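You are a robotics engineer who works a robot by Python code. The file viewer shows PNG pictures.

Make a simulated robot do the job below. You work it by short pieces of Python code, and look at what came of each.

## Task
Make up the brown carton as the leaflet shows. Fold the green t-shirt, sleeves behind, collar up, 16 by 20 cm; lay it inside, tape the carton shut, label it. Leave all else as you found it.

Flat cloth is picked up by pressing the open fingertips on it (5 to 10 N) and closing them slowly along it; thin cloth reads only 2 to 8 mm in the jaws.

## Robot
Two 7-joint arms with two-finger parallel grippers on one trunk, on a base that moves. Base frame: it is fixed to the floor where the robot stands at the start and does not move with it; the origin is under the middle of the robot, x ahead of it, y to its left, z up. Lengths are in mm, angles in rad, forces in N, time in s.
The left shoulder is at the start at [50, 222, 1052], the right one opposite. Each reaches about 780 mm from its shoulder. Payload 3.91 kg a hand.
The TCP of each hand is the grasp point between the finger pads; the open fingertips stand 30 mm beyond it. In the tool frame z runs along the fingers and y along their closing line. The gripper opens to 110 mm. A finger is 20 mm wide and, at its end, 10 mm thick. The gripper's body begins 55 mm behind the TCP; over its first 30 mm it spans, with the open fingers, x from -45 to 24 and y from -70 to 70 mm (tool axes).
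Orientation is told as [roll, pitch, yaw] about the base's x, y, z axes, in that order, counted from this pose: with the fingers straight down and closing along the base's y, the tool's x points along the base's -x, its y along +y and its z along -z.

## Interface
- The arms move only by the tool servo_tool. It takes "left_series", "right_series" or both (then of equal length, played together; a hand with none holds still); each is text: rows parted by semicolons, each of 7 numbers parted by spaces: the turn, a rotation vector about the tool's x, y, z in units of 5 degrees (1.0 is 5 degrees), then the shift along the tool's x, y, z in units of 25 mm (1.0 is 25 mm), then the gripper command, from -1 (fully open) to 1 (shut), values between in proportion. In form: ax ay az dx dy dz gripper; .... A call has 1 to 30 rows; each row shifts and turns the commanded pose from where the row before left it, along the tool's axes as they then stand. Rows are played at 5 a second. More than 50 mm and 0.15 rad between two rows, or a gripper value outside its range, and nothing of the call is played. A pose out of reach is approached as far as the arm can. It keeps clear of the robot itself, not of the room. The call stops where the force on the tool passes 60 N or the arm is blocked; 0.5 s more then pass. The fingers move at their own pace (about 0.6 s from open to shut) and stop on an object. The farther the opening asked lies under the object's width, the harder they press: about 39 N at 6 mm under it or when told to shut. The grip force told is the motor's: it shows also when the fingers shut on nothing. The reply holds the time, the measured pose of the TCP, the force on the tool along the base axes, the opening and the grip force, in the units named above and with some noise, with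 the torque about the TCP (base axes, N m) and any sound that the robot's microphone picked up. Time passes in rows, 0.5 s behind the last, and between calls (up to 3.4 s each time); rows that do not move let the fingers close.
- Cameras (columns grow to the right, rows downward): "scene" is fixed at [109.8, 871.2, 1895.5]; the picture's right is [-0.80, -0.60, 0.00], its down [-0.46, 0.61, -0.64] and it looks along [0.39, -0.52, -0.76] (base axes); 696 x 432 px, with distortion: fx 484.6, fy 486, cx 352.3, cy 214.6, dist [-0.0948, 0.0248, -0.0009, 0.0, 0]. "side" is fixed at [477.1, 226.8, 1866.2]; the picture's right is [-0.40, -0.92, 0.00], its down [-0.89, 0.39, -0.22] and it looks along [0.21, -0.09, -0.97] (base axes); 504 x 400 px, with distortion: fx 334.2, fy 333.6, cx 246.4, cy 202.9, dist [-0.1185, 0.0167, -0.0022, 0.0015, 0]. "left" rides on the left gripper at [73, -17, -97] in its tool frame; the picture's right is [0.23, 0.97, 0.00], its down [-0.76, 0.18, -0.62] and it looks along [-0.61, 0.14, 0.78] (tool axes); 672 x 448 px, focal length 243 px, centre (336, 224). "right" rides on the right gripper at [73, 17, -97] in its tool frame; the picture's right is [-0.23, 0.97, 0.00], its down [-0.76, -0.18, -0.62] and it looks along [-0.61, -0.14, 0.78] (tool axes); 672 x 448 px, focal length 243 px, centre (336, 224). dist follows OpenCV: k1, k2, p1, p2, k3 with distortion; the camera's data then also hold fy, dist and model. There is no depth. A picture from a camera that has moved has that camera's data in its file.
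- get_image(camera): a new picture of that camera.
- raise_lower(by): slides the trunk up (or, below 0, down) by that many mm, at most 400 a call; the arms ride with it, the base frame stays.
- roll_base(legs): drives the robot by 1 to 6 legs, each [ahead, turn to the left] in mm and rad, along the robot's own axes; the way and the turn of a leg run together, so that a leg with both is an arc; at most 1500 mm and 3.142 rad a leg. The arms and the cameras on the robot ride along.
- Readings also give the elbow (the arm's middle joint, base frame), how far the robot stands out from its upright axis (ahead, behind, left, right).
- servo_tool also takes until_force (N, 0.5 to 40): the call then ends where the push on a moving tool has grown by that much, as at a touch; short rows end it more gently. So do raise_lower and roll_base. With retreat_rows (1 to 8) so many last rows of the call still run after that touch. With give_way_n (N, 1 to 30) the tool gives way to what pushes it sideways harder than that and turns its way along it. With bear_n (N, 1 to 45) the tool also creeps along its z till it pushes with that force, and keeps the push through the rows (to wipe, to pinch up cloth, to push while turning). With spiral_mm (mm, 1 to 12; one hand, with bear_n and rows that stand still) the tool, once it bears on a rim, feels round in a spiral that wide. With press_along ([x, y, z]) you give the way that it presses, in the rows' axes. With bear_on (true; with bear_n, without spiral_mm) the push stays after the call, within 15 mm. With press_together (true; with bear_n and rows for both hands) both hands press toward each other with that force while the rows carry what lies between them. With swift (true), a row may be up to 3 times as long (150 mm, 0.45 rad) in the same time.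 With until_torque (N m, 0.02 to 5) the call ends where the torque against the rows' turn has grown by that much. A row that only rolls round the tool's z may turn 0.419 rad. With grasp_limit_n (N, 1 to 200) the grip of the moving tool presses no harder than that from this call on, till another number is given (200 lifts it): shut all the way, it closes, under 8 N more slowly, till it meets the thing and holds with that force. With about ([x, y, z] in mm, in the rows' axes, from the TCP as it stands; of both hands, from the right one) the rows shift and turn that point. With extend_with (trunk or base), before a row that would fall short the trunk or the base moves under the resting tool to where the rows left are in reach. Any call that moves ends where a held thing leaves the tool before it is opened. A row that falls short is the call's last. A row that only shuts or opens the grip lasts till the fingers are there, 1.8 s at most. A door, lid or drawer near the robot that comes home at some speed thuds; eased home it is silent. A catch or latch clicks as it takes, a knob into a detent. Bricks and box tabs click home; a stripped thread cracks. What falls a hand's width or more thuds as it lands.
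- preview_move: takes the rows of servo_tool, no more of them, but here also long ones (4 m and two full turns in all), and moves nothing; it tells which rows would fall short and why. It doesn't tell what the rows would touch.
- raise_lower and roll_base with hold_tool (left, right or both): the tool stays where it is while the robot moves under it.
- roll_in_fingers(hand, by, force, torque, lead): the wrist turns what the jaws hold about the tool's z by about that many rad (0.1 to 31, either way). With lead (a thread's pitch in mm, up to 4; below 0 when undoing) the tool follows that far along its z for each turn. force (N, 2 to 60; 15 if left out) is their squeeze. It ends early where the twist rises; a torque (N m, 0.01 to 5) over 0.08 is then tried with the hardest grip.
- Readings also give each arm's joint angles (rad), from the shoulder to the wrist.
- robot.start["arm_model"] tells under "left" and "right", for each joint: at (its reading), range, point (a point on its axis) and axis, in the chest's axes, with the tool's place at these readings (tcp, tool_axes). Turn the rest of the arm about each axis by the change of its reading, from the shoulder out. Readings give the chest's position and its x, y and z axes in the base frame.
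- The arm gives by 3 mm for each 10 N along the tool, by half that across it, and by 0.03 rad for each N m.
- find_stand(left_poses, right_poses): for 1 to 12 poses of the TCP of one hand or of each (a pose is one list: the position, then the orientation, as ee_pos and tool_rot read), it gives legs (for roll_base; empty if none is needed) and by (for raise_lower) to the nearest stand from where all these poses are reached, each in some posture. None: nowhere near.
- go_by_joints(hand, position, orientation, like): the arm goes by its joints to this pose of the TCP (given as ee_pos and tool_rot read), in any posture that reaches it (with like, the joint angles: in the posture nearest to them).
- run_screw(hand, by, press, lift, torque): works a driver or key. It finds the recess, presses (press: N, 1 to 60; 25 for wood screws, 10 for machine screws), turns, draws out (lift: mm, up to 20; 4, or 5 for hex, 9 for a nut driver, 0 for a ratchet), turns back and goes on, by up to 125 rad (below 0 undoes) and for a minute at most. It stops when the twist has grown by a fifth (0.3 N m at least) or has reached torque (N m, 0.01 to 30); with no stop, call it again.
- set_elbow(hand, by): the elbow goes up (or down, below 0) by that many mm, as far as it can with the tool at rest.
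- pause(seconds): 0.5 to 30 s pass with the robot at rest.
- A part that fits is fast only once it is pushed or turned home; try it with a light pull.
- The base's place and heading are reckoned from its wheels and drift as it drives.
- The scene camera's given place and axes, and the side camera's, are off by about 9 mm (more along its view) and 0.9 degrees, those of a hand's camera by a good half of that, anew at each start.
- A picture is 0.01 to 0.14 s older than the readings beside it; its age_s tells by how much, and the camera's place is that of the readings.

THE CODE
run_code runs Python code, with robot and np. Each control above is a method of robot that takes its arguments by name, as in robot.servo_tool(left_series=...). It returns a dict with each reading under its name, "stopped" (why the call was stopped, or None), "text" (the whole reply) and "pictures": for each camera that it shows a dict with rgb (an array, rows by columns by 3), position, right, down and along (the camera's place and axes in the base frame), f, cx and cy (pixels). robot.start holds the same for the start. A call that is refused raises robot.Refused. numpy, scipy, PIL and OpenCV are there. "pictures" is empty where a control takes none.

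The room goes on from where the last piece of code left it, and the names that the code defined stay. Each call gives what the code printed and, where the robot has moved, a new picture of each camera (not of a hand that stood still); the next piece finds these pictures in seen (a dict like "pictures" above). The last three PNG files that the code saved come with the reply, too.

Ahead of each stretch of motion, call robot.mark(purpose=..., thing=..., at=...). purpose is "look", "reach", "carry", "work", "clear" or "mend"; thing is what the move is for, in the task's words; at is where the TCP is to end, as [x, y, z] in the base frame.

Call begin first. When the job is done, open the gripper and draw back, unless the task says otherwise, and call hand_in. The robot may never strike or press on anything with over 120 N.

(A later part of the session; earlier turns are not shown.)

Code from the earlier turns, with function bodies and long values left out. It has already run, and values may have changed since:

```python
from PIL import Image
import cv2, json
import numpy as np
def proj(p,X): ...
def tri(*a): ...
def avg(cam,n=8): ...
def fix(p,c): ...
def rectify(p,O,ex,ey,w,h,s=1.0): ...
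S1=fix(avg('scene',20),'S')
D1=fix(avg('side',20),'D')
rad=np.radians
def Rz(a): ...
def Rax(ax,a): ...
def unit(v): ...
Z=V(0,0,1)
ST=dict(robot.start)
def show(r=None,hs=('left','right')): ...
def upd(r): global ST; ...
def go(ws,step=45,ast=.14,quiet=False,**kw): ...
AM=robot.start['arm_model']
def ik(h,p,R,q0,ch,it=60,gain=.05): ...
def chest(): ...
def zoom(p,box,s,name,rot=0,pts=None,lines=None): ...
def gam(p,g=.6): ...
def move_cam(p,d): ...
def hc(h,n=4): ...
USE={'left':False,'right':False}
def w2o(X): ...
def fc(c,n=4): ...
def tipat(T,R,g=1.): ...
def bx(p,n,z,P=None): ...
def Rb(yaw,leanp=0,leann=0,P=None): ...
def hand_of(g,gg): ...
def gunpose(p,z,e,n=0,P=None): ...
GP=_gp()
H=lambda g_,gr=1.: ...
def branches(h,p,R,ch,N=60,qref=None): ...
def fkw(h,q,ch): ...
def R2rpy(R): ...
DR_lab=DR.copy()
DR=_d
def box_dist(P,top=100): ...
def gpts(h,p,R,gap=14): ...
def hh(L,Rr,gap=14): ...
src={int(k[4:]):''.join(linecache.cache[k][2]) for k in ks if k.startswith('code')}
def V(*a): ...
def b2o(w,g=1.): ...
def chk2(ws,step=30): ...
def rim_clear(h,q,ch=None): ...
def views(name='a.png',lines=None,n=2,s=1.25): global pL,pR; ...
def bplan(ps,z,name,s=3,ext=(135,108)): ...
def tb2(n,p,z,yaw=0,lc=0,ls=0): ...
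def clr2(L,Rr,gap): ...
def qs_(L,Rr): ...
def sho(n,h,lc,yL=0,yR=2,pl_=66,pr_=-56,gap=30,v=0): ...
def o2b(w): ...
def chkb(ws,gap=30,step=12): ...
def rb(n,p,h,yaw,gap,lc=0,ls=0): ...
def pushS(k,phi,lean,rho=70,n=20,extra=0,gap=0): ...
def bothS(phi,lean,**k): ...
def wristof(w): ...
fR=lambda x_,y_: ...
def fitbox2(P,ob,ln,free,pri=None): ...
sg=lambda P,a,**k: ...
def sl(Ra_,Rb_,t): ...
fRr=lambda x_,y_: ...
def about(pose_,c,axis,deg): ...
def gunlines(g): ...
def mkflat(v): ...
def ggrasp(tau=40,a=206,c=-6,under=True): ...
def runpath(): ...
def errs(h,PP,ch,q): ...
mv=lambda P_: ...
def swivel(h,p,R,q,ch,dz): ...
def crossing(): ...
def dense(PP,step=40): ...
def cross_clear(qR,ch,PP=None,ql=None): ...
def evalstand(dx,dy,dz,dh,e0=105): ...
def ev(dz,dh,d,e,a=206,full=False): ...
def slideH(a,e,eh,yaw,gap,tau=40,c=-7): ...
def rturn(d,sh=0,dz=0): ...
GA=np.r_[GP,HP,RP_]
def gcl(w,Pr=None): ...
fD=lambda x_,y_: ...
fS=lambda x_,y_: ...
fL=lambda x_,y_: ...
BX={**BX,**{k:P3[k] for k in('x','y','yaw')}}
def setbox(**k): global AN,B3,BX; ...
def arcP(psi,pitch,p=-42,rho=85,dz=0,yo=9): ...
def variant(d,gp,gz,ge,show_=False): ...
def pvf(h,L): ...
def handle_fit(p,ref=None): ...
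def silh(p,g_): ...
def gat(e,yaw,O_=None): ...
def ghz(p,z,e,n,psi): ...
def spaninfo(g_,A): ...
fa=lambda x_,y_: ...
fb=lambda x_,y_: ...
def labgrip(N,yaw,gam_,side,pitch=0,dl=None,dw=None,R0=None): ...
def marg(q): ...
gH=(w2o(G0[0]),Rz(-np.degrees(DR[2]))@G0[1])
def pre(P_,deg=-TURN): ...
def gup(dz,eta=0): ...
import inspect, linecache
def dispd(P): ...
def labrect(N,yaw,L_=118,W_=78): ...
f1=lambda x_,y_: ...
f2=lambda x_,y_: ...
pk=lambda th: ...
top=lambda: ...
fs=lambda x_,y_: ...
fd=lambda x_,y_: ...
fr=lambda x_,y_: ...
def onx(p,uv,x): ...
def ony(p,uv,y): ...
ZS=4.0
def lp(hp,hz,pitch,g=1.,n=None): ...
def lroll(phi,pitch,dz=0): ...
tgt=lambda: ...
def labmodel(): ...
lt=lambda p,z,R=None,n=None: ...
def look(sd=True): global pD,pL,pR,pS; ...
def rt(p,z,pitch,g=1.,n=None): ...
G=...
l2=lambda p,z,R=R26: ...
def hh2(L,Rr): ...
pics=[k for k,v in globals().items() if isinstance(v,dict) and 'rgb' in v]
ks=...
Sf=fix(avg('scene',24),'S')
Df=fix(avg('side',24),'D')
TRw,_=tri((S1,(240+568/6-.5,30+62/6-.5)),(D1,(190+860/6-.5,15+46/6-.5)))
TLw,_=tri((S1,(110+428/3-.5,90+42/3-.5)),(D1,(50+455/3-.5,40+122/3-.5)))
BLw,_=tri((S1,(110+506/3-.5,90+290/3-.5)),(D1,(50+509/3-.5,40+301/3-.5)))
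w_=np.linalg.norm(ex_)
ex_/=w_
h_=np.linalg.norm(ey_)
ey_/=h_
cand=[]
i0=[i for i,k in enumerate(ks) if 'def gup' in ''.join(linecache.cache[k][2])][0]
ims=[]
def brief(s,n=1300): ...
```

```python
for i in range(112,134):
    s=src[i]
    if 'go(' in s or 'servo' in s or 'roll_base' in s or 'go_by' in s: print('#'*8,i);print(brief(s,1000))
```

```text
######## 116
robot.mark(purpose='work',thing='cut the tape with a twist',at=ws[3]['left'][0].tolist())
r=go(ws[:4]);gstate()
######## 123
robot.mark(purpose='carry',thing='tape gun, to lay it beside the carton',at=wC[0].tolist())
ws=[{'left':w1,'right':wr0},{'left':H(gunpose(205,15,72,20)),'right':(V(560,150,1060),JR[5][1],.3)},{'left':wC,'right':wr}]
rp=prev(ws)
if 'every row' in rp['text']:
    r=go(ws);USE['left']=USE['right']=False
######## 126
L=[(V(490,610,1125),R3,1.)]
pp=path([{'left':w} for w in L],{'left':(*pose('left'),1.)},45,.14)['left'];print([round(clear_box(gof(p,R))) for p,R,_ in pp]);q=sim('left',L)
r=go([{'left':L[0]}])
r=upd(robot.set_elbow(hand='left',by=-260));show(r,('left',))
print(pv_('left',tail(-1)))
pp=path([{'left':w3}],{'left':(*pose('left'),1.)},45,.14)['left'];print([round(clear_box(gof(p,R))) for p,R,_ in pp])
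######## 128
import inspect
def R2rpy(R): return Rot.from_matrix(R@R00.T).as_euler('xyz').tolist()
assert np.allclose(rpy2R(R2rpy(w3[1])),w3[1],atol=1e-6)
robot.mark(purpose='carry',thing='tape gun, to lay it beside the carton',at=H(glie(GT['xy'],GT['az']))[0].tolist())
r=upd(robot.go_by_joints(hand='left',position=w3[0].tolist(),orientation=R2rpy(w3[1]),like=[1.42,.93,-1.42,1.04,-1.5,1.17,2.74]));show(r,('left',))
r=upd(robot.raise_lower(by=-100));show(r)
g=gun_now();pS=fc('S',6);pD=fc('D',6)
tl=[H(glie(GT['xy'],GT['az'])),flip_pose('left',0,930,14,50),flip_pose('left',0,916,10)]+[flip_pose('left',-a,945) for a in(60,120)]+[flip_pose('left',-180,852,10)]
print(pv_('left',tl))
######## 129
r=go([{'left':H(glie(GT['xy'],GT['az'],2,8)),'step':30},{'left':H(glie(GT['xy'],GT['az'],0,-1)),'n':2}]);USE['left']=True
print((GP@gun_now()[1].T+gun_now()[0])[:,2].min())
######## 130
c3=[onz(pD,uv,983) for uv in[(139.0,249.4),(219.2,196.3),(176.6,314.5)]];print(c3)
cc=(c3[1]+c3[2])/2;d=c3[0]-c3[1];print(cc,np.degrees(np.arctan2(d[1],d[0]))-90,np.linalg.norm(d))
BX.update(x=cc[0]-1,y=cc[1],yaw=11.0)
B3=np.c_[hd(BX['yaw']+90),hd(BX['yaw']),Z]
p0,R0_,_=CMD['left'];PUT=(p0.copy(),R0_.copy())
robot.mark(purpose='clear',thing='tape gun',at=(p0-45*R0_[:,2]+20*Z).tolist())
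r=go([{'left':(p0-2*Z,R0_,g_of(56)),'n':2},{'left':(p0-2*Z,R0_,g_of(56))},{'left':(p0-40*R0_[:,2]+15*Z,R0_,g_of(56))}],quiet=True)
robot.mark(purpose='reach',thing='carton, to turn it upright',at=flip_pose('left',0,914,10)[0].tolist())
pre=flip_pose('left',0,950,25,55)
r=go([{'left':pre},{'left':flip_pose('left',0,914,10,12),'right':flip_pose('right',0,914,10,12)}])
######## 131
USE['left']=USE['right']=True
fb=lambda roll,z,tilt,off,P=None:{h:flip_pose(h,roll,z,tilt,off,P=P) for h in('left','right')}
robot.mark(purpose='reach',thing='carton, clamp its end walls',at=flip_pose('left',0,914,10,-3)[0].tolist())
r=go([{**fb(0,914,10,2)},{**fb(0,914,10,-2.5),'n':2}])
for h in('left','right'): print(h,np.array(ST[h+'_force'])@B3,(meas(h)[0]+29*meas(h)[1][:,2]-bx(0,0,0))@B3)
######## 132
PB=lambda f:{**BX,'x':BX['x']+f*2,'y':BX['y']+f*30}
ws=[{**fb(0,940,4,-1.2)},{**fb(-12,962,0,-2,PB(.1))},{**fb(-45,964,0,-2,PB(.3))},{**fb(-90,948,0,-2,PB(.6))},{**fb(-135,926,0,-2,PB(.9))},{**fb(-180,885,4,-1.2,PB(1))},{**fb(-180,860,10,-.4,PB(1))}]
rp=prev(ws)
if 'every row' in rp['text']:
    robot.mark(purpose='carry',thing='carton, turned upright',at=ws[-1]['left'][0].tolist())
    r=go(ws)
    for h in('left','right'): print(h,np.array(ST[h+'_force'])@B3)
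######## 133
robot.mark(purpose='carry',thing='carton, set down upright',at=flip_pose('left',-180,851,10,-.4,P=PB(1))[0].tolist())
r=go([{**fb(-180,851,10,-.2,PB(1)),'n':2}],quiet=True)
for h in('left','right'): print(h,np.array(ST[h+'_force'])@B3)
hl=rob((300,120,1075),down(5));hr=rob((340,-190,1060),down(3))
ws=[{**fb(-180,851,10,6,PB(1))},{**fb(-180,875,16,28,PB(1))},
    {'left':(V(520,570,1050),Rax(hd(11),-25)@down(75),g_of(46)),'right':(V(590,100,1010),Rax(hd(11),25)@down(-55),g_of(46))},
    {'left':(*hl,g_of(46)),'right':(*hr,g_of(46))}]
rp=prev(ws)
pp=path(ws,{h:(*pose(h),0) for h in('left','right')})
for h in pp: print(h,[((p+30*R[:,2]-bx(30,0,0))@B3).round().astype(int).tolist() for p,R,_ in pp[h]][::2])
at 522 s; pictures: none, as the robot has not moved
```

```python
for k in ks:
    n_=int(''.join(c for c in k if c.isdigit()) or 0)
    if 240<=n_<=275:
        t=''.join(linecache.cache[k][2])
        if ('go(' in t or 'servo' in t or 'roll_base' in t or 'go_by' in t) and ('gun' in t or 'gh(' in t or 'tape' in t): print('-----',k);print(brief(t,1150))
```

```text
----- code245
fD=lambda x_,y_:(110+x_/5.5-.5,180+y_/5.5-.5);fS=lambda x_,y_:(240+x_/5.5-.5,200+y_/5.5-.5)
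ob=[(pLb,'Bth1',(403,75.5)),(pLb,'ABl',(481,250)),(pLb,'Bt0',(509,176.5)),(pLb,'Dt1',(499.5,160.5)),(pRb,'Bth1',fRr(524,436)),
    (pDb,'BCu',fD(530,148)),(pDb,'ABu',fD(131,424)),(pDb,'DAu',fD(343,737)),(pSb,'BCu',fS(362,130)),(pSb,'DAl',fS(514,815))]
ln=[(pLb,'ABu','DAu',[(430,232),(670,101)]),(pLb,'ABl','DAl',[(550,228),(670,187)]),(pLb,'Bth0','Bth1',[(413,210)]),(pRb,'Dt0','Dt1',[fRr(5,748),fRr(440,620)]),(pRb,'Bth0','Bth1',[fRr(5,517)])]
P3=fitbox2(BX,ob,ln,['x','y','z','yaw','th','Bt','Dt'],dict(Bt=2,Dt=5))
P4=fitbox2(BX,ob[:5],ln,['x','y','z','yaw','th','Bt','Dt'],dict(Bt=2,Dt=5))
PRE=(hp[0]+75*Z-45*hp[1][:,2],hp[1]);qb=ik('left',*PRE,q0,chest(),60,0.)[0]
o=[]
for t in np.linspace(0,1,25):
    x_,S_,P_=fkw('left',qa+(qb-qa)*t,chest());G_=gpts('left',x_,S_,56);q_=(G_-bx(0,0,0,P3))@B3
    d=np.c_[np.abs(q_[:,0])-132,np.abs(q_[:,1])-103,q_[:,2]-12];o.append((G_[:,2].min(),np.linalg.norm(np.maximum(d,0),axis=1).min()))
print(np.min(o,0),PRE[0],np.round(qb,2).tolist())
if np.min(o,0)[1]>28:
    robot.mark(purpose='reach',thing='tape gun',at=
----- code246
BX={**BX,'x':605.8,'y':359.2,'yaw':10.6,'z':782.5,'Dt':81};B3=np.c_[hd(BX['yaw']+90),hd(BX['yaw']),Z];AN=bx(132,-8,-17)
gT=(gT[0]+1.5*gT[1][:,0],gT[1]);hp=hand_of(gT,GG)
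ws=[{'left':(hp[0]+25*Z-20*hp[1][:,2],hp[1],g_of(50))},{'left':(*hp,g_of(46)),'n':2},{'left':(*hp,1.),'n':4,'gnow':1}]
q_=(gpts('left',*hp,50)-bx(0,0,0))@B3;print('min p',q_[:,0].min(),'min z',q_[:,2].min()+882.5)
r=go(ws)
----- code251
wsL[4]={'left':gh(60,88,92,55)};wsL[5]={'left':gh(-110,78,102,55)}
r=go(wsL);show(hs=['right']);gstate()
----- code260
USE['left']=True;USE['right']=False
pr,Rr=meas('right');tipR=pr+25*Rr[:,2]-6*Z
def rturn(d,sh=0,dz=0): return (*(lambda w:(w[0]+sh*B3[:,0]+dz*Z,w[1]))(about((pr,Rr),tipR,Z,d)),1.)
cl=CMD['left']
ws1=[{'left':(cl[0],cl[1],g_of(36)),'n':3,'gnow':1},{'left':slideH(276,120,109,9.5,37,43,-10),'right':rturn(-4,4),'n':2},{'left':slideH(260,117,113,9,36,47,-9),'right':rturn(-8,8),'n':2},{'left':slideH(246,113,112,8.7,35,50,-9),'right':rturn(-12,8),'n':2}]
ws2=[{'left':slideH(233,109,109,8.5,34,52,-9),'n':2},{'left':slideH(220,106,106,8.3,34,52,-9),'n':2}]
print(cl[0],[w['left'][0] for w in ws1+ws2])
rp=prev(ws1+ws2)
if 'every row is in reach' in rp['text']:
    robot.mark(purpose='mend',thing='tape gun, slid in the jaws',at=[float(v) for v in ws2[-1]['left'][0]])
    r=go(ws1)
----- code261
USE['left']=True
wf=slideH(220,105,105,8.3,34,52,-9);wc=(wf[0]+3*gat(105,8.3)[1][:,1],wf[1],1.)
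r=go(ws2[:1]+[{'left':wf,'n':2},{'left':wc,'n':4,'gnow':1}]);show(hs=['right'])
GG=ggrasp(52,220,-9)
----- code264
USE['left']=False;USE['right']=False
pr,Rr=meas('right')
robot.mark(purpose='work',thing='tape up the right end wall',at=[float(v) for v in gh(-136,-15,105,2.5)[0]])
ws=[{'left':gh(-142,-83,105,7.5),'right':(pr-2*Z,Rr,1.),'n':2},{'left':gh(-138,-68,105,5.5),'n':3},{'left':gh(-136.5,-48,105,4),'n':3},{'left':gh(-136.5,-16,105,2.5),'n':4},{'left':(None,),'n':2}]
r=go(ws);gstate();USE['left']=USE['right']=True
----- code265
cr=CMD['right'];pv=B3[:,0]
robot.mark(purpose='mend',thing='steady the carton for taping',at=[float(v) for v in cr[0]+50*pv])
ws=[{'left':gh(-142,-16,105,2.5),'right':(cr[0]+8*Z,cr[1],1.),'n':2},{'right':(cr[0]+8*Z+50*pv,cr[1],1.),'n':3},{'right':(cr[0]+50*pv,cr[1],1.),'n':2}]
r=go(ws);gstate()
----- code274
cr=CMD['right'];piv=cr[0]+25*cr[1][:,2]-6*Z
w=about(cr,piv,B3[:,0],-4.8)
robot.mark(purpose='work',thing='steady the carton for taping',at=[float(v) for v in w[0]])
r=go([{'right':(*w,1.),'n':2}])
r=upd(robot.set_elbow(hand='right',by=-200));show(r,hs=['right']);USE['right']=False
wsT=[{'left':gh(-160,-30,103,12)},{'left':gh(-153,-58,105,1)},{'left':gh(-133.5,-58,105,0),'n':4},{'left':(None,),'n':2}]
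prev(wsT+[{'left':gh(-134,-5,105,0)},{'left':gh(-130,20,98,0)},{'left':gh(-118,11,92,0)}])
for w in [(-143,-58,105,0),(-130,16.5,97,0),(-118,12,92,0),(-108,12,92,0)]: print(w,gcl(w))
at 522 s; pictures: none, as the robot has not moved
```

```python
for i in range(60,89):
    s=src[i]
    if ('gun' in s or 'gh(' in s or 'GG' in s) and ('go(' in s or 'servo' in s or 'roll_base' in s or 'go_by' in s): print('#'*8,i);print(brief(s,900))
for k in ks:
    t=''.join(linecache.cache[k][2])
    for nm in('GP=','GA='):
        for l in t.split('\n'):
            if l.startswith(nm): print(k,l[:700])
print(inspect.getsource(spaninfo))
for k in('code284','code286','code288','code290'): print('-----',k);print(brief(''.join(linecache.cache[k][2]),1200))
```

```text
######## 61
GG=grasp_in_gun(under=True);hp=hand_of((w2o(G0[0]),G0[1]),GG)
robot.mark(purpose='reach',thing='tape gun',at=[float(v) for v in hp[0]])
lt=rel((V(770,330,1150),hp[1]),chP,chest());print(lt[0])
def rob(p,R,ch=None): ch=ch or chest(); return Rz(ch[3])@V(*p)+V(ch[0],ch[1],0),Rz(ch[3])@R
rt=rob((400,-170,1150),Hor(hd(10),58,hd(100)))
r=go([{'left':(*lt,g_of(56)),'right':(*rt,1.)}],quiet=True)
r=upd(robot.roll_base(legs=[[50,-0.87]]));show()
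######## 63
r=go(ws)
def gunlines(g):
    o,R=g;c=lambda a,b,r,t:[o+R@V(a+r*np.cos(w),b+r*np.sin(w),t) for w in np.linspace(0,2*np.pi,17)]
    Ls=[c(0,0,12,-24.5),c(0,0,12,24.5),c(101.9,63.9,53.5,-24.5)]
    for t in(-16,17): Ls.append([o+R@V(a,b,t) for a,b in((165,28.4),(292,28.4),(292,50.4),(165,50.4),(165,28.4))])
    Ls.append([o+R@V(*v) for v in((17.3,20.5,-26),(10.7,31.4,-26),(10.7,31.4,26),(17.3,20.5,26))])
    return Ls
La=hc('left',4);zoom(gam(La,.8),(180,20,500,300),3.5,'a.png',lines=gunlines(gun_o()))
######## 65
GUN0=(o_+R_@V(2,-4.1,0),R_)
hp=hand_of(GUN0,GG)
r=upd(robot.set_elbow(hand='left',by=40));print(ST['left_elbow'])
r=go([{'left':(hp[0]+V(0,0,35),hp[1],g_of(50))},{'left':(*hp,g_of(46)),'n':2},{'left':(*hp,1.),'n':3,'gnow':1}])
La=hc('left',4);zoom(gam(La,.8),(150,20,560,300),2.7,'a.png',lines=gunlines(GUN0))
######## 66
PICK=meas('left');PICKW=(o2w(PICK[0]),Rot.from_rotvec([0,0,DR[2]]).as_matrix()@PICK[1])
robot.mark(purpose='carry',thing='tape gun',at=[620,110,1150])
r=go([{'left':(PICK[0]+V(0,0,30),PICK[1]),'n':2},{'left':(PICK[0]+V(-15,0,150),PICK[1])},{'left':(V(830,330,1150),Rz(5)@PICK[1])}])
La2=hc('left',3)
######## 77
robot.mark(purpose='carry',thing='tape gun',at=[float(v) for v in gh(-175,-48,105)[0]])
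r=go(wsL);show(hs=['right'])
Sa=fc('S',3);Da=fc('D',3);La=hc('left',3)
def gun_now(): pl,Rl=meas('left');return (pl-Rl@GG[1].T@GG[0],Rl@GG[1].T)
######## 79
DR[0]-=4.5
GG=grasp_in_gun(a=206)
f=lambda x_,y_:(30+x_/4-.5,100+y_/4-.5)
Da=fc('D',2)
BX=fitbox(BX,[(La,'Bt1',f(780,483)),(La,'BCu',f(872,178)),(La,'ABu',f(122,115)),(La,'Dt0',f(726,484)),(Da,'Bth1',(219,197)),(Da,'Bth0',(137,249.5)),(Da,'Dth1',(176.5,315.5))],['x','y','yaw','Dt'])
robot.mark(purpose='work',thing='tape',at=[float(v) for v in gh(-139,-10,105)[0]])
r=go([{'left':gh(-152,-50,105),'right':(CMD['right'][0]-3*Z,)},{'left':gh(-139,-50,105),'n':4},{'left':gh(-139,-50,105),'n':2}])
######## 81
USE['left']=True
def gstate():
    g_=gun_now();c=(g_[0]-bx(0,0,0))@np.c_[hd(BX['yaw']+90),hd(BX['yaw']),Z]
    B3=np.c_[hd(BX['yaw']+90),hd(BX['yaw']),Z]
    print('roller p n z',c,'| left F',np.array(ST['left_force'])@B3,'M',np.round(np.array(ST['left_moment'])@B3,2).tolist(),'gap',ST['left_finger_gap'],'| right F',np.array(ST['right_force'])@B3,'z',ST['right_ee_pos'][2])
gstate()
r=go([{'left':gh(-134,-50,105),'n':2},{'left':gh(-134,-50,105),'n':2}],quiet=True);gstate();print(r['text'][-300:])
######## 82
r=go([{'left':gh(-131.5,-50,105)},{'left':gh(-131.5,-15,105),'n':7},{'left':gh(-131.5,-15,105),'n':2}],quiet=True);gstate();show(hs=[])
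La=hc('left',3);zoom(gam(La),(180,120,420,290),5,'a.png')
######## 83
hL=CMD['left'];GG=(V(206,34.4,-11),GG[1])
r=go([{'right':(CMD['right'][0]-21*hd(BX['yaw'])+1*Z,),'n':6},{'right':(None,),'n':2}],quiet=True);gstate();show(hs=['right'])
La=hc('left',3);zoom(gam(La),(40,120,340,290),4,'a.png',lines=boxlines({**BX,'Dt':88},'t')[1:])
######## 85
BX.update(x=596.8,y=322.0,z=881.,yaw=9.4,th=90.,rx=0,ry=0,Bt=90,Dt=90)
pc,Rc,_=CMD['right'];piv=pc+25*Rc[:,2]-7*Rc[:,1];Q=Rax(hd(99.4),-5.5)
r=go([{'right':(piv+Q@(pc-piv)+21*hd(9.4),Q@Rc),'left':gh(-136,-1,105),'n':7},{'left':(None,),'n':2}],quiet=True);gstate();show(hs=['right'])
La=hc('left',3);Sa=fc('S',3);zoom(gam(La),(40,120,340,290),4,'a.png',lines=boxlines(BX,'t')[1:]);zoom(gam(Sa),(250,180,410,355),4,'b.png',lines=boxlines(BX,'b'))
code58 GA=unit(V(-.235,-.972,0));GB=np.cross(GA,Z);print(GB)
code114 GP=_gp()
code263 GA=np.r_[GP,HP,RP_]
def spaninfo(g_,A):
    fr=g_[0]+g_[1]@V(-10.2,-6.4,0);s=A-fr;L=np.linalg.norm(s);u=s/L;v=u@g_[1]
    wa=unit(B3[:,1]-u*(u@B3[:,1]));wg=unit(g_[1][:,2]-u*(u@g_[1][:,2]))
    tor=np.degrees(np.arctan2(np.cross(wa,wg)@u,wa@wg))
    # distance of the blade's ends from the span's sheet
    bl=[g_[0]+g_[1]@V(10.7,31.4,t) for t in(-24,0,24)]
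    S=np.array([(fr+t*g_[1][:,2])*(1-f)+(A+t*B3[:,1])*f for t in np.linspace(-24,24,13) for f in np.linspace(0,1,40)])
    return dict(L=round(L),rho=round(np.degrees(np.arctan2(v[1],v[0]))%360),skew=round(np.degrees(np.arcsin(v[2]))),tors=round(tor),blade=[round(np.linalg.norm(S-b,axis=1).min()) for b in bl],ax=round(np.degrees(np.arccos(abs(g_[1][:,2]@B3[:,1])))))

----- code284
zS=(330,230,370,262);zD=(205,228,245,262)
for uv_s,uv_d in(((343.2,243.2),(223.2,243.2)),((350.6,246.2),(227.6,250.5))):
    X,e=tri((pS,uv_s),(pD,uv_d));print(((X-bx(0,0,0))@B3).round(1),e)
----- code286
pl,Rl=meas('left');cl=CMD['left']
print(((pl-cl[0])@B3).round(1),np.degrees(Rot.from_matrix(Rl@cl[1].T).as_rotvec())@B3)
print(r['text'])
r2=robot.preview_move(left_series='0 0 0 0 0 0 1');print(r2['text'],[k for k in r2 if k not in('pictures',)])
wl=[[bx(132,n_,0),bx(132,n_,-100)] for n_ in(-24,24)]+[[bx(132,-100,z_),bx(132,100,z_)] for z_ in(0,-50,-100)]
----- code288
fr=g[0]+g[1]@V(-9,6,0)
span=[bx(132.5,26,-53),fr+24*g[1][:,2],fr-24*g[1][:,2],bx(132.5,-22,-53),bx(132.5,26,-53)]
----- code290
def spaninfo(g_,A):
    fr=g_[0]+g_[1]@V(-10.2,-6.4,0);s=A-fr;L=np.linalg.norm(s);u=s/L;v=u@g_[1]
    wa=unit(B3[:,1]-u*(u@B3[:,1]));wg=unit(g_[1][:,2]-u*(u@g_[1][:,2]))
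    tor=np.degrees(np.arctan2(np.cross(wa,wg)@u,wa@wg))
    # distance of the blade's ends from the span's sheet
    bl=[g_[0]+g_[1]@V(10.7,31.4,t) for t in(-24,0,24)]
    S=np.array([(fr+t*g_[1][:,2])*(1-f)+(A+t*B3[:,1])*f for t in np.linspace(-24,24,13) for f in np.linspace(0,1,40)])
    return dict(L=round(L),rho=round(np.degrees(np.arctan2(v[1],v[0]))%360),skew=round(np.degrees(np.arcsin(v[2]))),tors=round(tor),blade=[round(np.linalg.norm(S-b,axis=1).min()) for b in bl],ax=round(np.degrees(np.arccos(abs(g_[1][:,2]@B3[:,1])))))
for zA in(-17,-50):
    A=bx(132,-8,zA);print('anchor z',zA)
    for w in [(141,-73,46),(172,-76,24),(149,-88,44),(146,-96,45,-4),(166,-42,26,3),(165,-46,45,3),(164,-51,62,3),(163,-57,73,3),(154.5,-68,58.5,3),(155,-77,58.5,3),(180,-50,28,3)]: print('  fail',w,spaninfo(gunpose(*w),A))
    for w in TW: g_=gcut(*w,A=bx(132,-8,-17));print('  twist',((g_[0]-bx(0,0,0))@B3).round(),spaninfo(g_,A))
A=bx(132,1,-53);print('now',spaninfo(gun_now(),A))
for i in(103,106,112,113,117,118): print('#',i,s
at 522 s; pictures: none, as the robot has not moved
```

```python
pD=fc('D',16);pS=fc('S',12)
gN=(gH[0]+V(-2,7,0),gH[1])
ims=[]
for p,t in((pD,-24.5),(pD,24),(pS,-24.5),(pS,24)):
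    O_=gN[0]+gN[1]@V(-30,135,t);im=rectify(gam(p,.8),O_,gN[1][:,0],-gN[1][:,1],340,170,2.).copy()
    for a,b,c in GP: cv2.circle(im,(int((a+30)*2),int((135-b)*2)),1,(0,255,255),-1)
    ims.append(im)
Image.fromarray(np.vstack([np.hstack(ims[:2]),np.hstack(ims[2:])])).save('a.png')
print(GP.shape,GA.shape,GP.min(0),GP.max(0))
```

```text
(288, 3) (455, 3) [-17.  -18.9 -25. ] [155.4 117.4  31. ]
at 522 s; pictures: a.png
```

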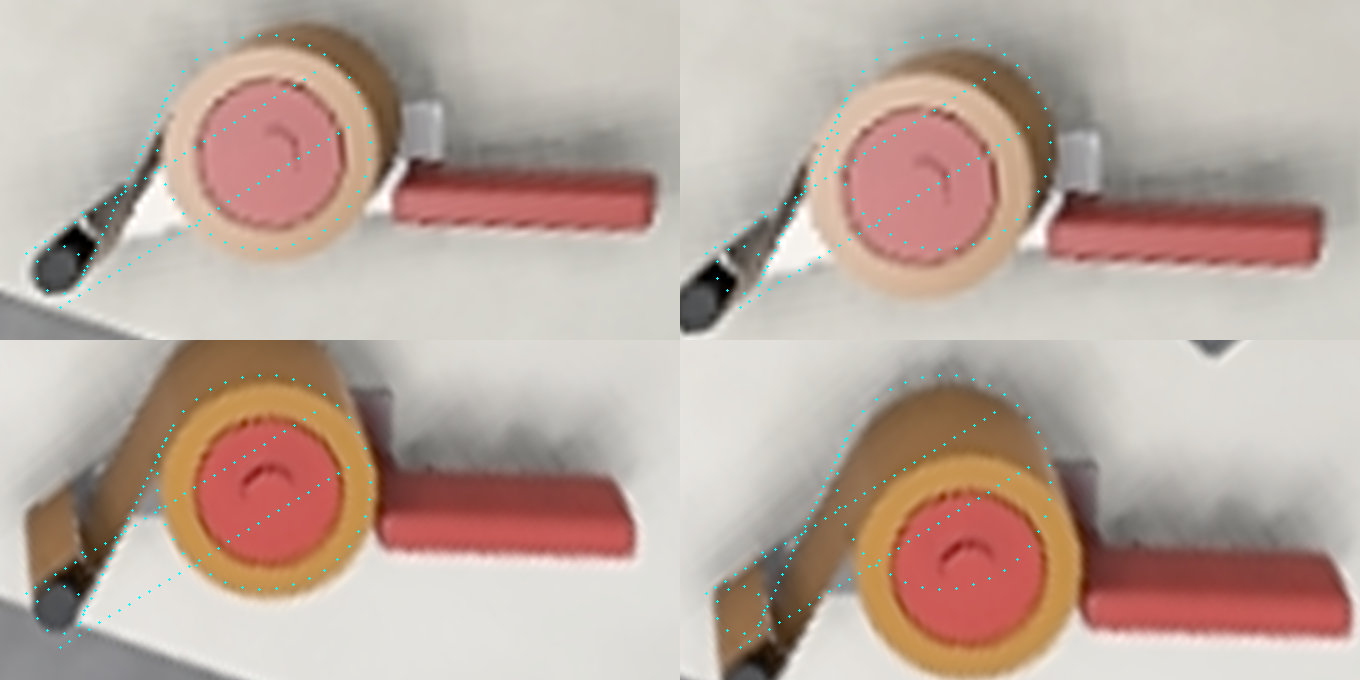

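```python
BM={**BX,'yaw':BX['yaw']+180}
GG=ggrasp(52,218,-10)
def gm(p,z,e,n=0,psi=0):
    g_=gunpose(p,z,e,n,BM);return (g_[0],Rz(psi)@g_[1])
def hm(*a): return H(gm(*a))
def gupN(dz,eta=0,roll=0): 
    R=Rax(gN[1][:,1],eta)@gN[1];return (gN[0]+dz*Z,Rax(R[:,0],roll)@R)
hN=hand_of(gN,GG)
SEQ=[(hN[0]+70*Z,hN[1]),hN,H(gupN(60,6)),H(gupN(130,15)),hm(72,70,45,-60),hm(72,11,46),hm(112,10.3,46),hm(151,14,38),hm(152,-7,26),hm(140,-50,24),hm(190,-44,50),hm(232,-36,64,2),hm(228,-36,64,-75,-12)]
lo,hi=np.array(AM['right']['range']).T
def marg(q): return float(np.minimum(q-lo,hi-q).min())
res=[]
for hd_ in(30,40,50):
  for zc in(1082,1160):
    ch=(191.5,149.3,zc,hd_)
    for q0,el in branches('right',*hN,ch,14):
        if el[2]<950: continue
        o,qs,els=errs('right',SEQ[1:],ch,q0)
        res.append((max(o),hd_,zc,round(min(marg(q) for q in qs),2),np.round(q0,1).tolist(),o))
for x in sorted(res,key=lambda t:(t[0],-t[3]))[:14]: print(x)
```

```text
(0, 50, 1160, 0.11, [0.7, 0.9, -0.9, 1.0, 1.9, -0.6, -1.0], [0, 0, 0, 0, 0, 0, 0, 0, 0, 0, 0, 0])
(0, 50, 1160, 0.1, [0.6, 0.8, -0.4, 1.0, 1.5, -0.8, -0.9], [0, 0, 0, 0, 0, 0, 0, 0, 0, 0, 0, 0])
(0, 40, 1160, 0.06, [1.1, 0.7, -1.4, 0.7, 2.3, -0.5, -1.2], [0, 0, 0, 0, 0, 0, 0, 0, 0, 0, 0, 0])
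(0, 50, 1082, 0.06, [0.7, 1.0, -0.7, 1.2, 1.6, -0.7, -0.7], [0, 0, 0, 0, 0, 0, 0, 0, 0, 0, 0, 0])
(0, 40, 1160, 0.05, [0.8, 0.5, -0.6, 0.7, 1.6, -0.8, -1.0], [0, 0, 0, 0, 0, 0, 0, 0, 0, 0, 0, 0])
(0, 40, 1160, 0.04, [0.8, 0.3, 0.1, 0.7, 0.9, -1.0, -1.2], [0, 0, 0, 0, 0, 0, 0, 0, 0, 0, 0, 0])
(0, 40, 1160, 0.04, [0.8, 0.1, 0.6, 0.7, 0.5, -1.2, -1.3], [0, 0, 0, 0, 0, 0, 0, 0, 0, 0, 0, 0])
(1, 40, 1160, 0.02, [1.1, -0.1, 1.6, 0.7, 2.8, 1.2, 1.4], [0, 0, 0, 1, 0, 0, 0, 0, 0, 0, 0, 0])
(3, 30, 1082, 0.02, [1.2, 0.4, -1.2, 0.6, 1.9, -0.7, -1.0], [0, 0, 0, 0, 0, 0, 0, 0, 0, 0, 3, 0])
(3, 30, 1082, 0.02, [1.1, 0.3, -0.6, 0.6, 1.4, -0.9, -1.0], [0, 0, 0, 0, 0, 0, 0, 0, 0, 0, 3, 0])
(5, 50, 1082, 0.02, [1.6, 0.1, 2.2, 1.2, 2.2, 1.2, 1.1], [0, 0, 0, 5, 1, 0, 0, 0, 0, 0, 0, 0])
(7, 40, 1082, 0.02, [1.6, -0.1, 2.2, 1.0, 2.2, 1.2, 1.2], [0, 0, 0, 7, 2, 0, 0, 0, 0, 0, 0, 1])
(40, 30, 1082, 0.02, [1.4, -0.2, 1.8, 0.6, -0.7, -1.1, -1.6], [0, 0, 0, 40, 13, 1, 2, 1, 0, 0, 0, 2])
(84, 40, 1160, 0.02, [1.2, 0.7, -1.8, 0.7, -0.3, 0.5, 1.7], [0, 0, 0, 80, 84, 49, 40, 19, 0, 38, 59, 61])
at 522 s; pictures: none, as the robot has not moved
```

```python
BLo,TRo,TLo=w2o(BLw),w2o(TRw),w2o(TLw)
LF=np.array([TLo+(TRo-TLo)*a+(BLo-TLo)*b for a in np.linspace(0,1,14) for b in np.linspace(0,1,10)])
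from scipy.spatial.distance import cdist
def armpts(P,p,R): 
    t=np.linspace(0,1,10)[:,None];return np.r_[P[1]+(P[3]-P[1])*t,P[3]+(P[5]-P[3])*t,P[5]+(p-120*R[:,2]-P[5])*t]
for hd_,zc in((50,1130),(56,1130)):
    ch=(191.5,149.3,zc,hd_);print('==',hd_,zc)
    o,qs,els=errs('right',SEQ[1:],ch,np.array([.9,.9,-1.,1.1,1.9,-.6,-1.]))
    for q,el,e in zip(qs,els,o):
        p,R,P=fkw('right',q,ch);A=armpts(P,p,R)
        print(e,p.round(),np.round(q,2).tolist(),'m %.2f'%marg(q),'elb',el.round(),'leaf',round(min(cdist(A,LF).min()-50,cdist(gpts('right',p,R,22),LF).min())),'box',round(box_dist(A,4)-50))
    for yw,lp_,ln_ in((90,15,0),(90,10,-15),(45,10,-15)):
        Lh=tipat(bx(66,0,ZS+2),Rb(BX['yaw']+yw,lp_,ln_))
        S=[(q,el) for q,el in branches('left',*Lh[:2],ch,10,np.array(ST['left_joint angles'])) if el[2]>1000]
        print('left',yw,lp_,ln_,[(np.round(q,1).tolist(),el.round().tolist(),round(marg(q),2)) for q,el in S[:2]])
```

```text
== 50 1130
0 [889. 342. 819.] [0.6, 0.87, -0.55, 1.1, 1.6, -0.72, -0.8] m 1.07 elb [645.  -0. 976.] leaf 104 box 104
0 [890. 345. 902.] [0.78, 0.97, -0.6, 1.24, 1.45, -0.94, -0.51] m 1.06 elb [ 665.   -3. 1015.] leaf 119 box 136
0 [ 892.  352. 1006.] [1.15, 0.93, -0.71, 1.18, 1.36, -1.32, -0.38] m 0.69 elb [ 685.   33. 1066.] leaf 149 box 215
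0 [ 685.  190. 1131.] [1.23, 1.48, -0.85, 1.6, 2.56, -1.77, 0.89] m 0.24 elb [ 648. -111. 1129.] leaf 199 box 279
0 [ 625.  186. 1074.] [1.11, 1.68, -0.98, 1.93, 2.62, -1.5, 0.76] m 0.25 elb [ 615. -154. 1147.] leaf 224 box 238
0 [ 630.  146. 1074.] [1.16, 1.8, -1.06, 1.92, 2.66, -1.56, 0.65] m 0.20 elb [ 591. -177. 1159.] leaf 223 box 257
0 [ 638.   84. 1058.] [1.34, 1.97, -1.36, 1.87, 2.71, -1.66, 0.36] m 0.15 elb [ 550. -208. 1157.] leaf 212 box 279
0 [ 641.   53. 1002.] [1.51, 2.01, -1.74, 1.78, 2.73, -1.67, 0.01] m 0.13 elb [ 536. -217. 1133.] leaf 197 box 275
0 [640.  60. 953.] [1.55, 1.95, -1.95, 1.73, 2.72, -1.59, -0.16] m 0.14 elb [ 551. -209. 1125.] leaf 190 box 248
0 [ 638.   82. 1028.] [1.49, 1.92, -1.48, 1.89, 2.52, -1.7, 0.55] m 0.31 elb [ 560. -203. 1138.] leaf 212 box 265
0 [ 635.   88. 1058.] [1.43, 1.83, -1.25, 1.91, 2.46, -1.83, 0.87] m 0.18 elb [ 582. -186. 1144.] leaf 231 box 278
0 [ 697.   99. 1058.] [1.36, 1.75, -1.2, 1.69, 2.42, -1.79, 0.91] m 0.22 elb [ 600. -171. 1144.] leaf 188 box 279
left 90 15 0 [([1.5, -0.1, -1.6, 0.8, -1.3, 1.4, -1.4], [289.0, 513.0, 1119.0], 0.26), ([1.2, -0.3, -0.8, 0.8, 1.0, -1.8, 1.7], [296.0, 476.0, 1036.0], 0.14)]
left 90 10 -15 [([1.5, 0.1, -1.6, 1.3, -1.5, 1.2, -1.1], [247.0, 557.0, 1120.0], 0.46)]
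left 45 10 -15 [([1.5, 0.1, -1.6, 1.3, -1.6, 1.2, -1.9], [247.0, 557.0, 1117.0], 0.46), ([1.4, 0.1, -1.5, 1.3, 1.4, -1.3, 1.3], [245.0, 554.0, 1085.0], 0.46)]
== 56 1130
0 [889. 342. 819.] [0.38, 1.01, -0.39, 1.2, 1.66, -0.68, -0.78] m 1.17 elb [653.  -7. 984.] leaf 104 box 104
0 [890. 345. 902.] [0.55, 1.13, -0.44, 1.34, 1.51, -0.9, -0.49] m 1.11 elb [ 672.  -10. 1024.] leaf 119 box 136
0 [ 892.  352. 1006.] [0.98, 1.1, -0.55, 1.29, 1.38, -1.32, -0.35] m 0.68 elb [ 692.   29. 1063.] leaf 149 box 215
0 [ 685.  190. 1131.] [1.03, 1.73, -0.76, 1.66, 2.67, -1.72, 0.77] m 0.19 elb [ 638. -116. 1159.] leaf 199 box 264
0 [ 625.  186. 1074.] [1.19, 1.89, -1.11, 1.98, 2.68, -1.49, 0.68] m 0.19 elb [ 605. -150. 1166.] leaf 224 box 238
0 [ 630.  146. 1074.] [1.31, 1.98, -1.23, 1.96, 2.68, -1.59, 0.62] m 0.19 elb [ 582. -170. 1163.] leaf 223 box 257
0 [ 638.   84. 1058.] [1.52, 2.14, -1.48, 1.89, 2.68, -1.73, 0.4] m 0.19 elb [ 541. -198. 1140.] leaf 212 box 264
0 [ 641.   53. 1002.] [1.66, 2.2, -1.8, 1.79, 2.66, -1.76, 0.06] m 0.20 elb [ 524. -206. 1112.] leaf 197 box 264
0 [640.  60. 953.] [1.71, 2.16, -2.01, 1.74, 2.62, -1.68, -0.09] m 0.24 elb [ 535. -200. 1100.] leaf 190 box 248
0 [ 638.   82. 1028.] [1.5, 2.1, -1.49, 1.92, 2.52, -1.73, 0.51] m 0.28 elb [ 551. -193. 1141.] leaf 212 box 264
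0 [ 635.   88. 1058.] [1.37, 2.03, -1.24, 1.95, 2.49, -1.83, 0.79] m 0.18 elb [ 571. -179. 1159.] leaf 231 box 264
0 [ 697.   99. 1058.] [1.3, 1.95, -1.2, 1.72, 2.47, -1.77, 0.83] m 0.23 elb [ 591. -164. 1162.] leaf 188 box 264
left 90 15 0 [([1.5, -0.4, -1.6, 0.6, -1.3, 1.5, -1.5], [291.0, 468.0, 1115.0], 0.03), ([1.4, -0.4, -1.4, 0.6, 1.6, -1.6, 1.6], [291.0, 466.0, 1098.0], 0.03)]
left 90 10 -15 [([1.5, -0.1, -1.6, 1.1, -1.5, 1.2, -1.2], [240.0, 531.0, 1117.0], 0.3)]
left 45 10 -15 [([1.5, -0.1, -1.6, 1.1, -1.5, 1.2, -2.0], [240.0, 531.0, 1114.0], 0.3)]
at 522 s; pictures: none, as the robot has not moved
```

```python
c_=chest();chA=(c_[0],c_[1],1130,c_[3]);chB=(c_[0],c_[1],1130,50.)
qR=np.array(ST['right_joint angles']);qL=np.array(ST['left_joint angles'])
RH=Rb(BX['yaw']+90,10,-15);lh=lambda z,g=1.:tipat(bx(80,-35,ZS+z),RH,g)
def leafd(P): return cdist(P,LF).min()
for Pa_ in(V(770,190,980),V(740,150,1000),V(790,215,1000)):
  for qs_ in([1.5,.3,-1.3,1.6,1.9,-1.,-1.],[1.2,.3,-.8,1.6,1.5,-1.2,-.6]):
    qa,e,ea,el=ik('right',Pa_,hN[1],qs_,chA,80,0.)
    o=[]
    for t in np.linspace(0,1,31):
        p,R,P=fkw('right',qR+(qa-qR)*t,chA);G_=gpts('right',p,R,80);L_=fkw('right',qR,chA)[0];u=unit(Pa_-L_);d=p-L_
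        o.append((G_[:,2].min(),box_dist(G_,4),leafd(G_),-np.linalg.norm(d-u*np.clip(d@u,0,np.linalg.norm(Pa_-L_))),p[2],hh(lh(60),(p,R),60)))
    q=qa.copy();m=9
    for hd_ in np.linspace(c_[3],50,9): q,e2,ea2,el2=ik('right',Pa_,hN[1],q,(c_[0],c_[1],1130,hd_),20,0.);m=min(m,marg(q))
    print(Pa_,round(max(e,ea),1),np.round(qa,2).tolist(),el.round(),'zmin,box,leaf,-dev,tcpz,hh',np.min(o,0).round(),'| after turn',np.round(q,2).tolist(),round(m,2))
q=qL.copy()
for hd_ in np.linspace(c_[3],50,5): q,e,ea,el=ik('left',*lh(60)[:2],q,(c_[0],c_[1],1130,hd_),40,0.);print(round(hd_),round(max(e,ea),1),np.round(q,2).tolist(),el.round())
```

```text
[770. 190. 980.] 0.0 [1.37, 0.67, -1.38, 1.46, 1.81, -0.79, -0.51] [ 553. -180. 1085.] zmin,box,leaf,-dev,tcpz,hh [ 914.   81.   90. -202.  966.  241.] | after turn [1.24, 1.87, -1.44, 2.04, 2.0, -0.52, -0.54] 0.47
[770. 190. 980.] 0.0 [1.02, 0.52, -0.79, 1.46, 1.42, -1.13, -0.5] [ 539. -146. 1002.] zmin,box,leaf,-dev,tcpz,hh [ 929.   81.   89. -234.  975.  212.] | after turn [0.59, 1.96, -0.96, 2.04, 2.47, -0.33, -0.9] 0.39
[ 740.  150. 1000.] 0.0 [1.39, 0.85, -1.36, 1.66, 1.81, -0.81, -0.46] [ 529. -225. 1095.] zmin,box,leaf,-dev,tcpz,hh [ 929.  119.  117. -184.  982.  240.] | after turn [1.31, 2.06, -1.46, 2.16, 2.1, -0.59, -0.64] 0.35
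[ 740.  150. 1000.] 0.0 [0.97, 0.67, -0.73, 1.66, 1.47, -1.17, -0.43] [ 521. -189. 1004.] zmin,box,leaf,-dev,tcpz,hh [ 944.  117.  116. -214.  991.  211.] | after turn [0.8, 2.13, -1.16, 2.16, 2.59, -0.39, -1.04] 0.27
[ 790.  215. 1000.] 0.0 [1.42, 0.56, -1.37, 1.32, 1.83, -0.83, -0.53] [ 566. -149. 1095.] zmin,box,leaf,-dev,tcpz,hh [ 934.   95.   72. -214.  985.  241.] | after turn [1.31, 1.76, -1.39, 1.96, 1.93, -0.61, -0.44] 0.56
[ 790.  215. 1000.] 0.0 [1.11, 0.42, -0.8, 1.32, 1.41, -1.15, -0.51] [ 555. -116. 1019.] zmin,box,leaf,-dev,tcpz,hh [ 951.   96.   74. -243.  996.  214.] | after turn [0.45, 1.89, -0.73, 1.96, 2.33, -0.4, -0.71] 0.53
11 0.0 [1.72, 1.22, -1.65, 2.17, -1.59, 1.29, -0.67] [ 262.  668. 1146.]
21 0.0 [1.7, 0.95, -1.64, 2.01, -1.57, 1.26, -0.72] [ 254.  657. 1153.]
31 0.0 [1.68, 0.69, -1.63, 1.85, -1.54, 1.25, -0.8] [ 241.  638. 1156.]
40 0.0 [1.67, 0.44, -1.62, 1.67, -1.51, 1.25, -0.9] [ 227.  613. 1156.]
50 0.0 [1.65, 0.2, -1.6, 1.47, -1.47, 1.26, -1.03] [ 214.  581. 1153.]
at 522 s; pictures: none, as the robot has not moved
```

```python
robot.mark(purpose='mend',thing='tape: missing leg on the right end wall (reach for the tape gun)',at=hN[0].round().tolist())
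r=upd(robot.raise_lower(by=48));USE['left']=USE['right']=False
r=go([dict(left=lh(60))],step=35)
Pa_=V(740,150,1000);qa,e,ea,el=ik('right',Pa_,hN[1],[1.39,.85,-1.36,1.66,1.81,-.81,-.46],chest(),60,0.)
r=upd(robot.go_by_joints(hand='right',position=Pa_.tolist(),orientation=R2rpy(hN[1]),like=qa.tolist()));USE['right']=False;show(r)
```

```text
t 525.1 stopped: None base [190.5, 147.0, 0.194] chest [191.5, 149.4, 1130.1]
left [539.3 460.3 973.8] rpy [-15.1  10.1  96.6] F [0.5 2.  0.2] M [-0.25, 0.32, 0.17] gap 0.0 gf 30.5 q [1.7, 1.23, -1.63, 2.17, -1.59, 1.3, -0.67] elb [262.0, 668.0, 1145.0]
  >> left joints allow a turn about the tool's z of: [2.269, -3.665] | stops so far: 2
  rows 5 / 5 err {'left': [0.9, 0.3]}
t 531.4 stopped: None base [190.6, 147.0, 0.194] chest [191.6, 149.3, 1132.2]
left [539.3 460.5 974. ] rpy [-15.   10.2  96.6] F [-0.3  1.4  0.1] M [-0.03, 0.21, 0.14] gap 0.0 gf 29.7 q [1.73, 1.23, -1.67, 2.17, -1.58, 1.28, -0.67] elb [262.0, 668.0, 1149.0]
right [740.  150.1 999.7] rpy [ -0.2 -52.1  75.7] F [ 0.8 -0.3 -2.1] M [0.1, -0.11, -0.06] gap 79.4 gf 0.2 q [1.34, 0.84, -1.3, 1.66, 1.78, -0.83, -0.46] elb [528.0, -224.0, 1089.0]
  >> stops so far: 2
at 531 s; pictures: scene, right, left, side
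```

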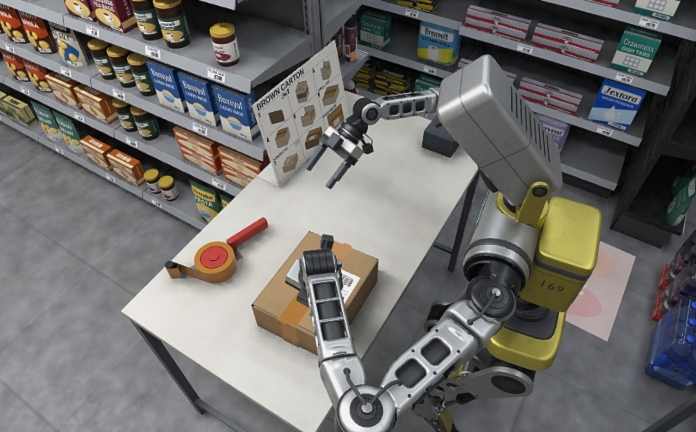

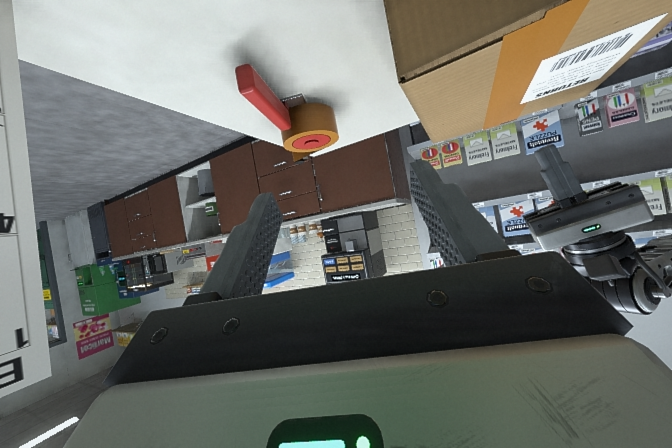

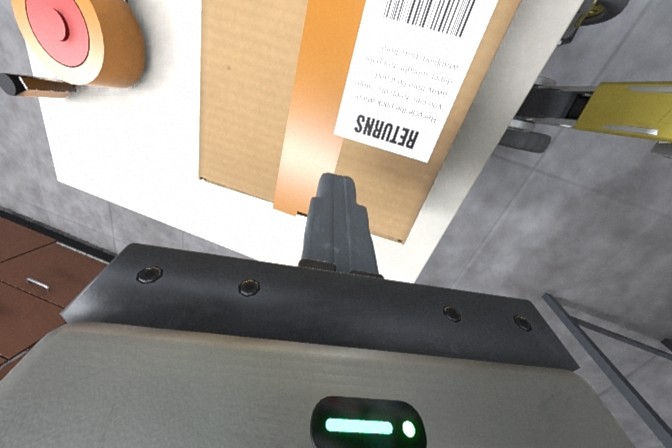

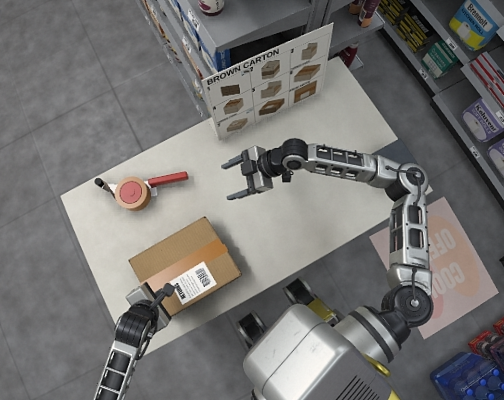

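```python
pRa=hc('right',5);DRa=DR.copy()
r=upd(robot.roll_base(legs=[[0,rad(50.-chest()[3])]],hold_tool='both'));USE['left']=USE['right']=False;show(r)
pS=fc('S');pD=fc('D');pL=hc('left');pR=hc('right')
zoom(pL,(0,0,672,330),2,'a.png',lines=top()+tgt()+gunlines(gN));zoom(pR,(150,0,672,240),2.6,'b.png',lines=top()+tgt()+gunlines(gN))
```

```text
t 537.6 stopped: None base [189.9, 149.3, 0.878] chest [191.7, 149.2, 1129.9]
left [537.  462.7 973.4] rpy [-14.8  10.1  97.4] F [0.1 0.6 0.4] M [-0.24, 0.25, -0.03] gap 0.0 gf 31.0 q [1.65, 0.2, -1.6, 1.47, -1.47, 1.26, -1.03] elb [211.0, 581.0, 1153.0]
right [740.1 153.9 999.5] rpy [  0.3 -52.   75.7] F [-0.7  2.3 -2.1] M [-0.02, -0.21, -0.14] gap 79.4 gf 0.1 q [1.27, 2.05, -1.43, 2.16, 2.13, -0.57, -0.65] elb [531.0, -217.0, 1168.0]
  >> stops so far: 2
at 538 s; pictures: scene, right, side, a.png, b.png
```

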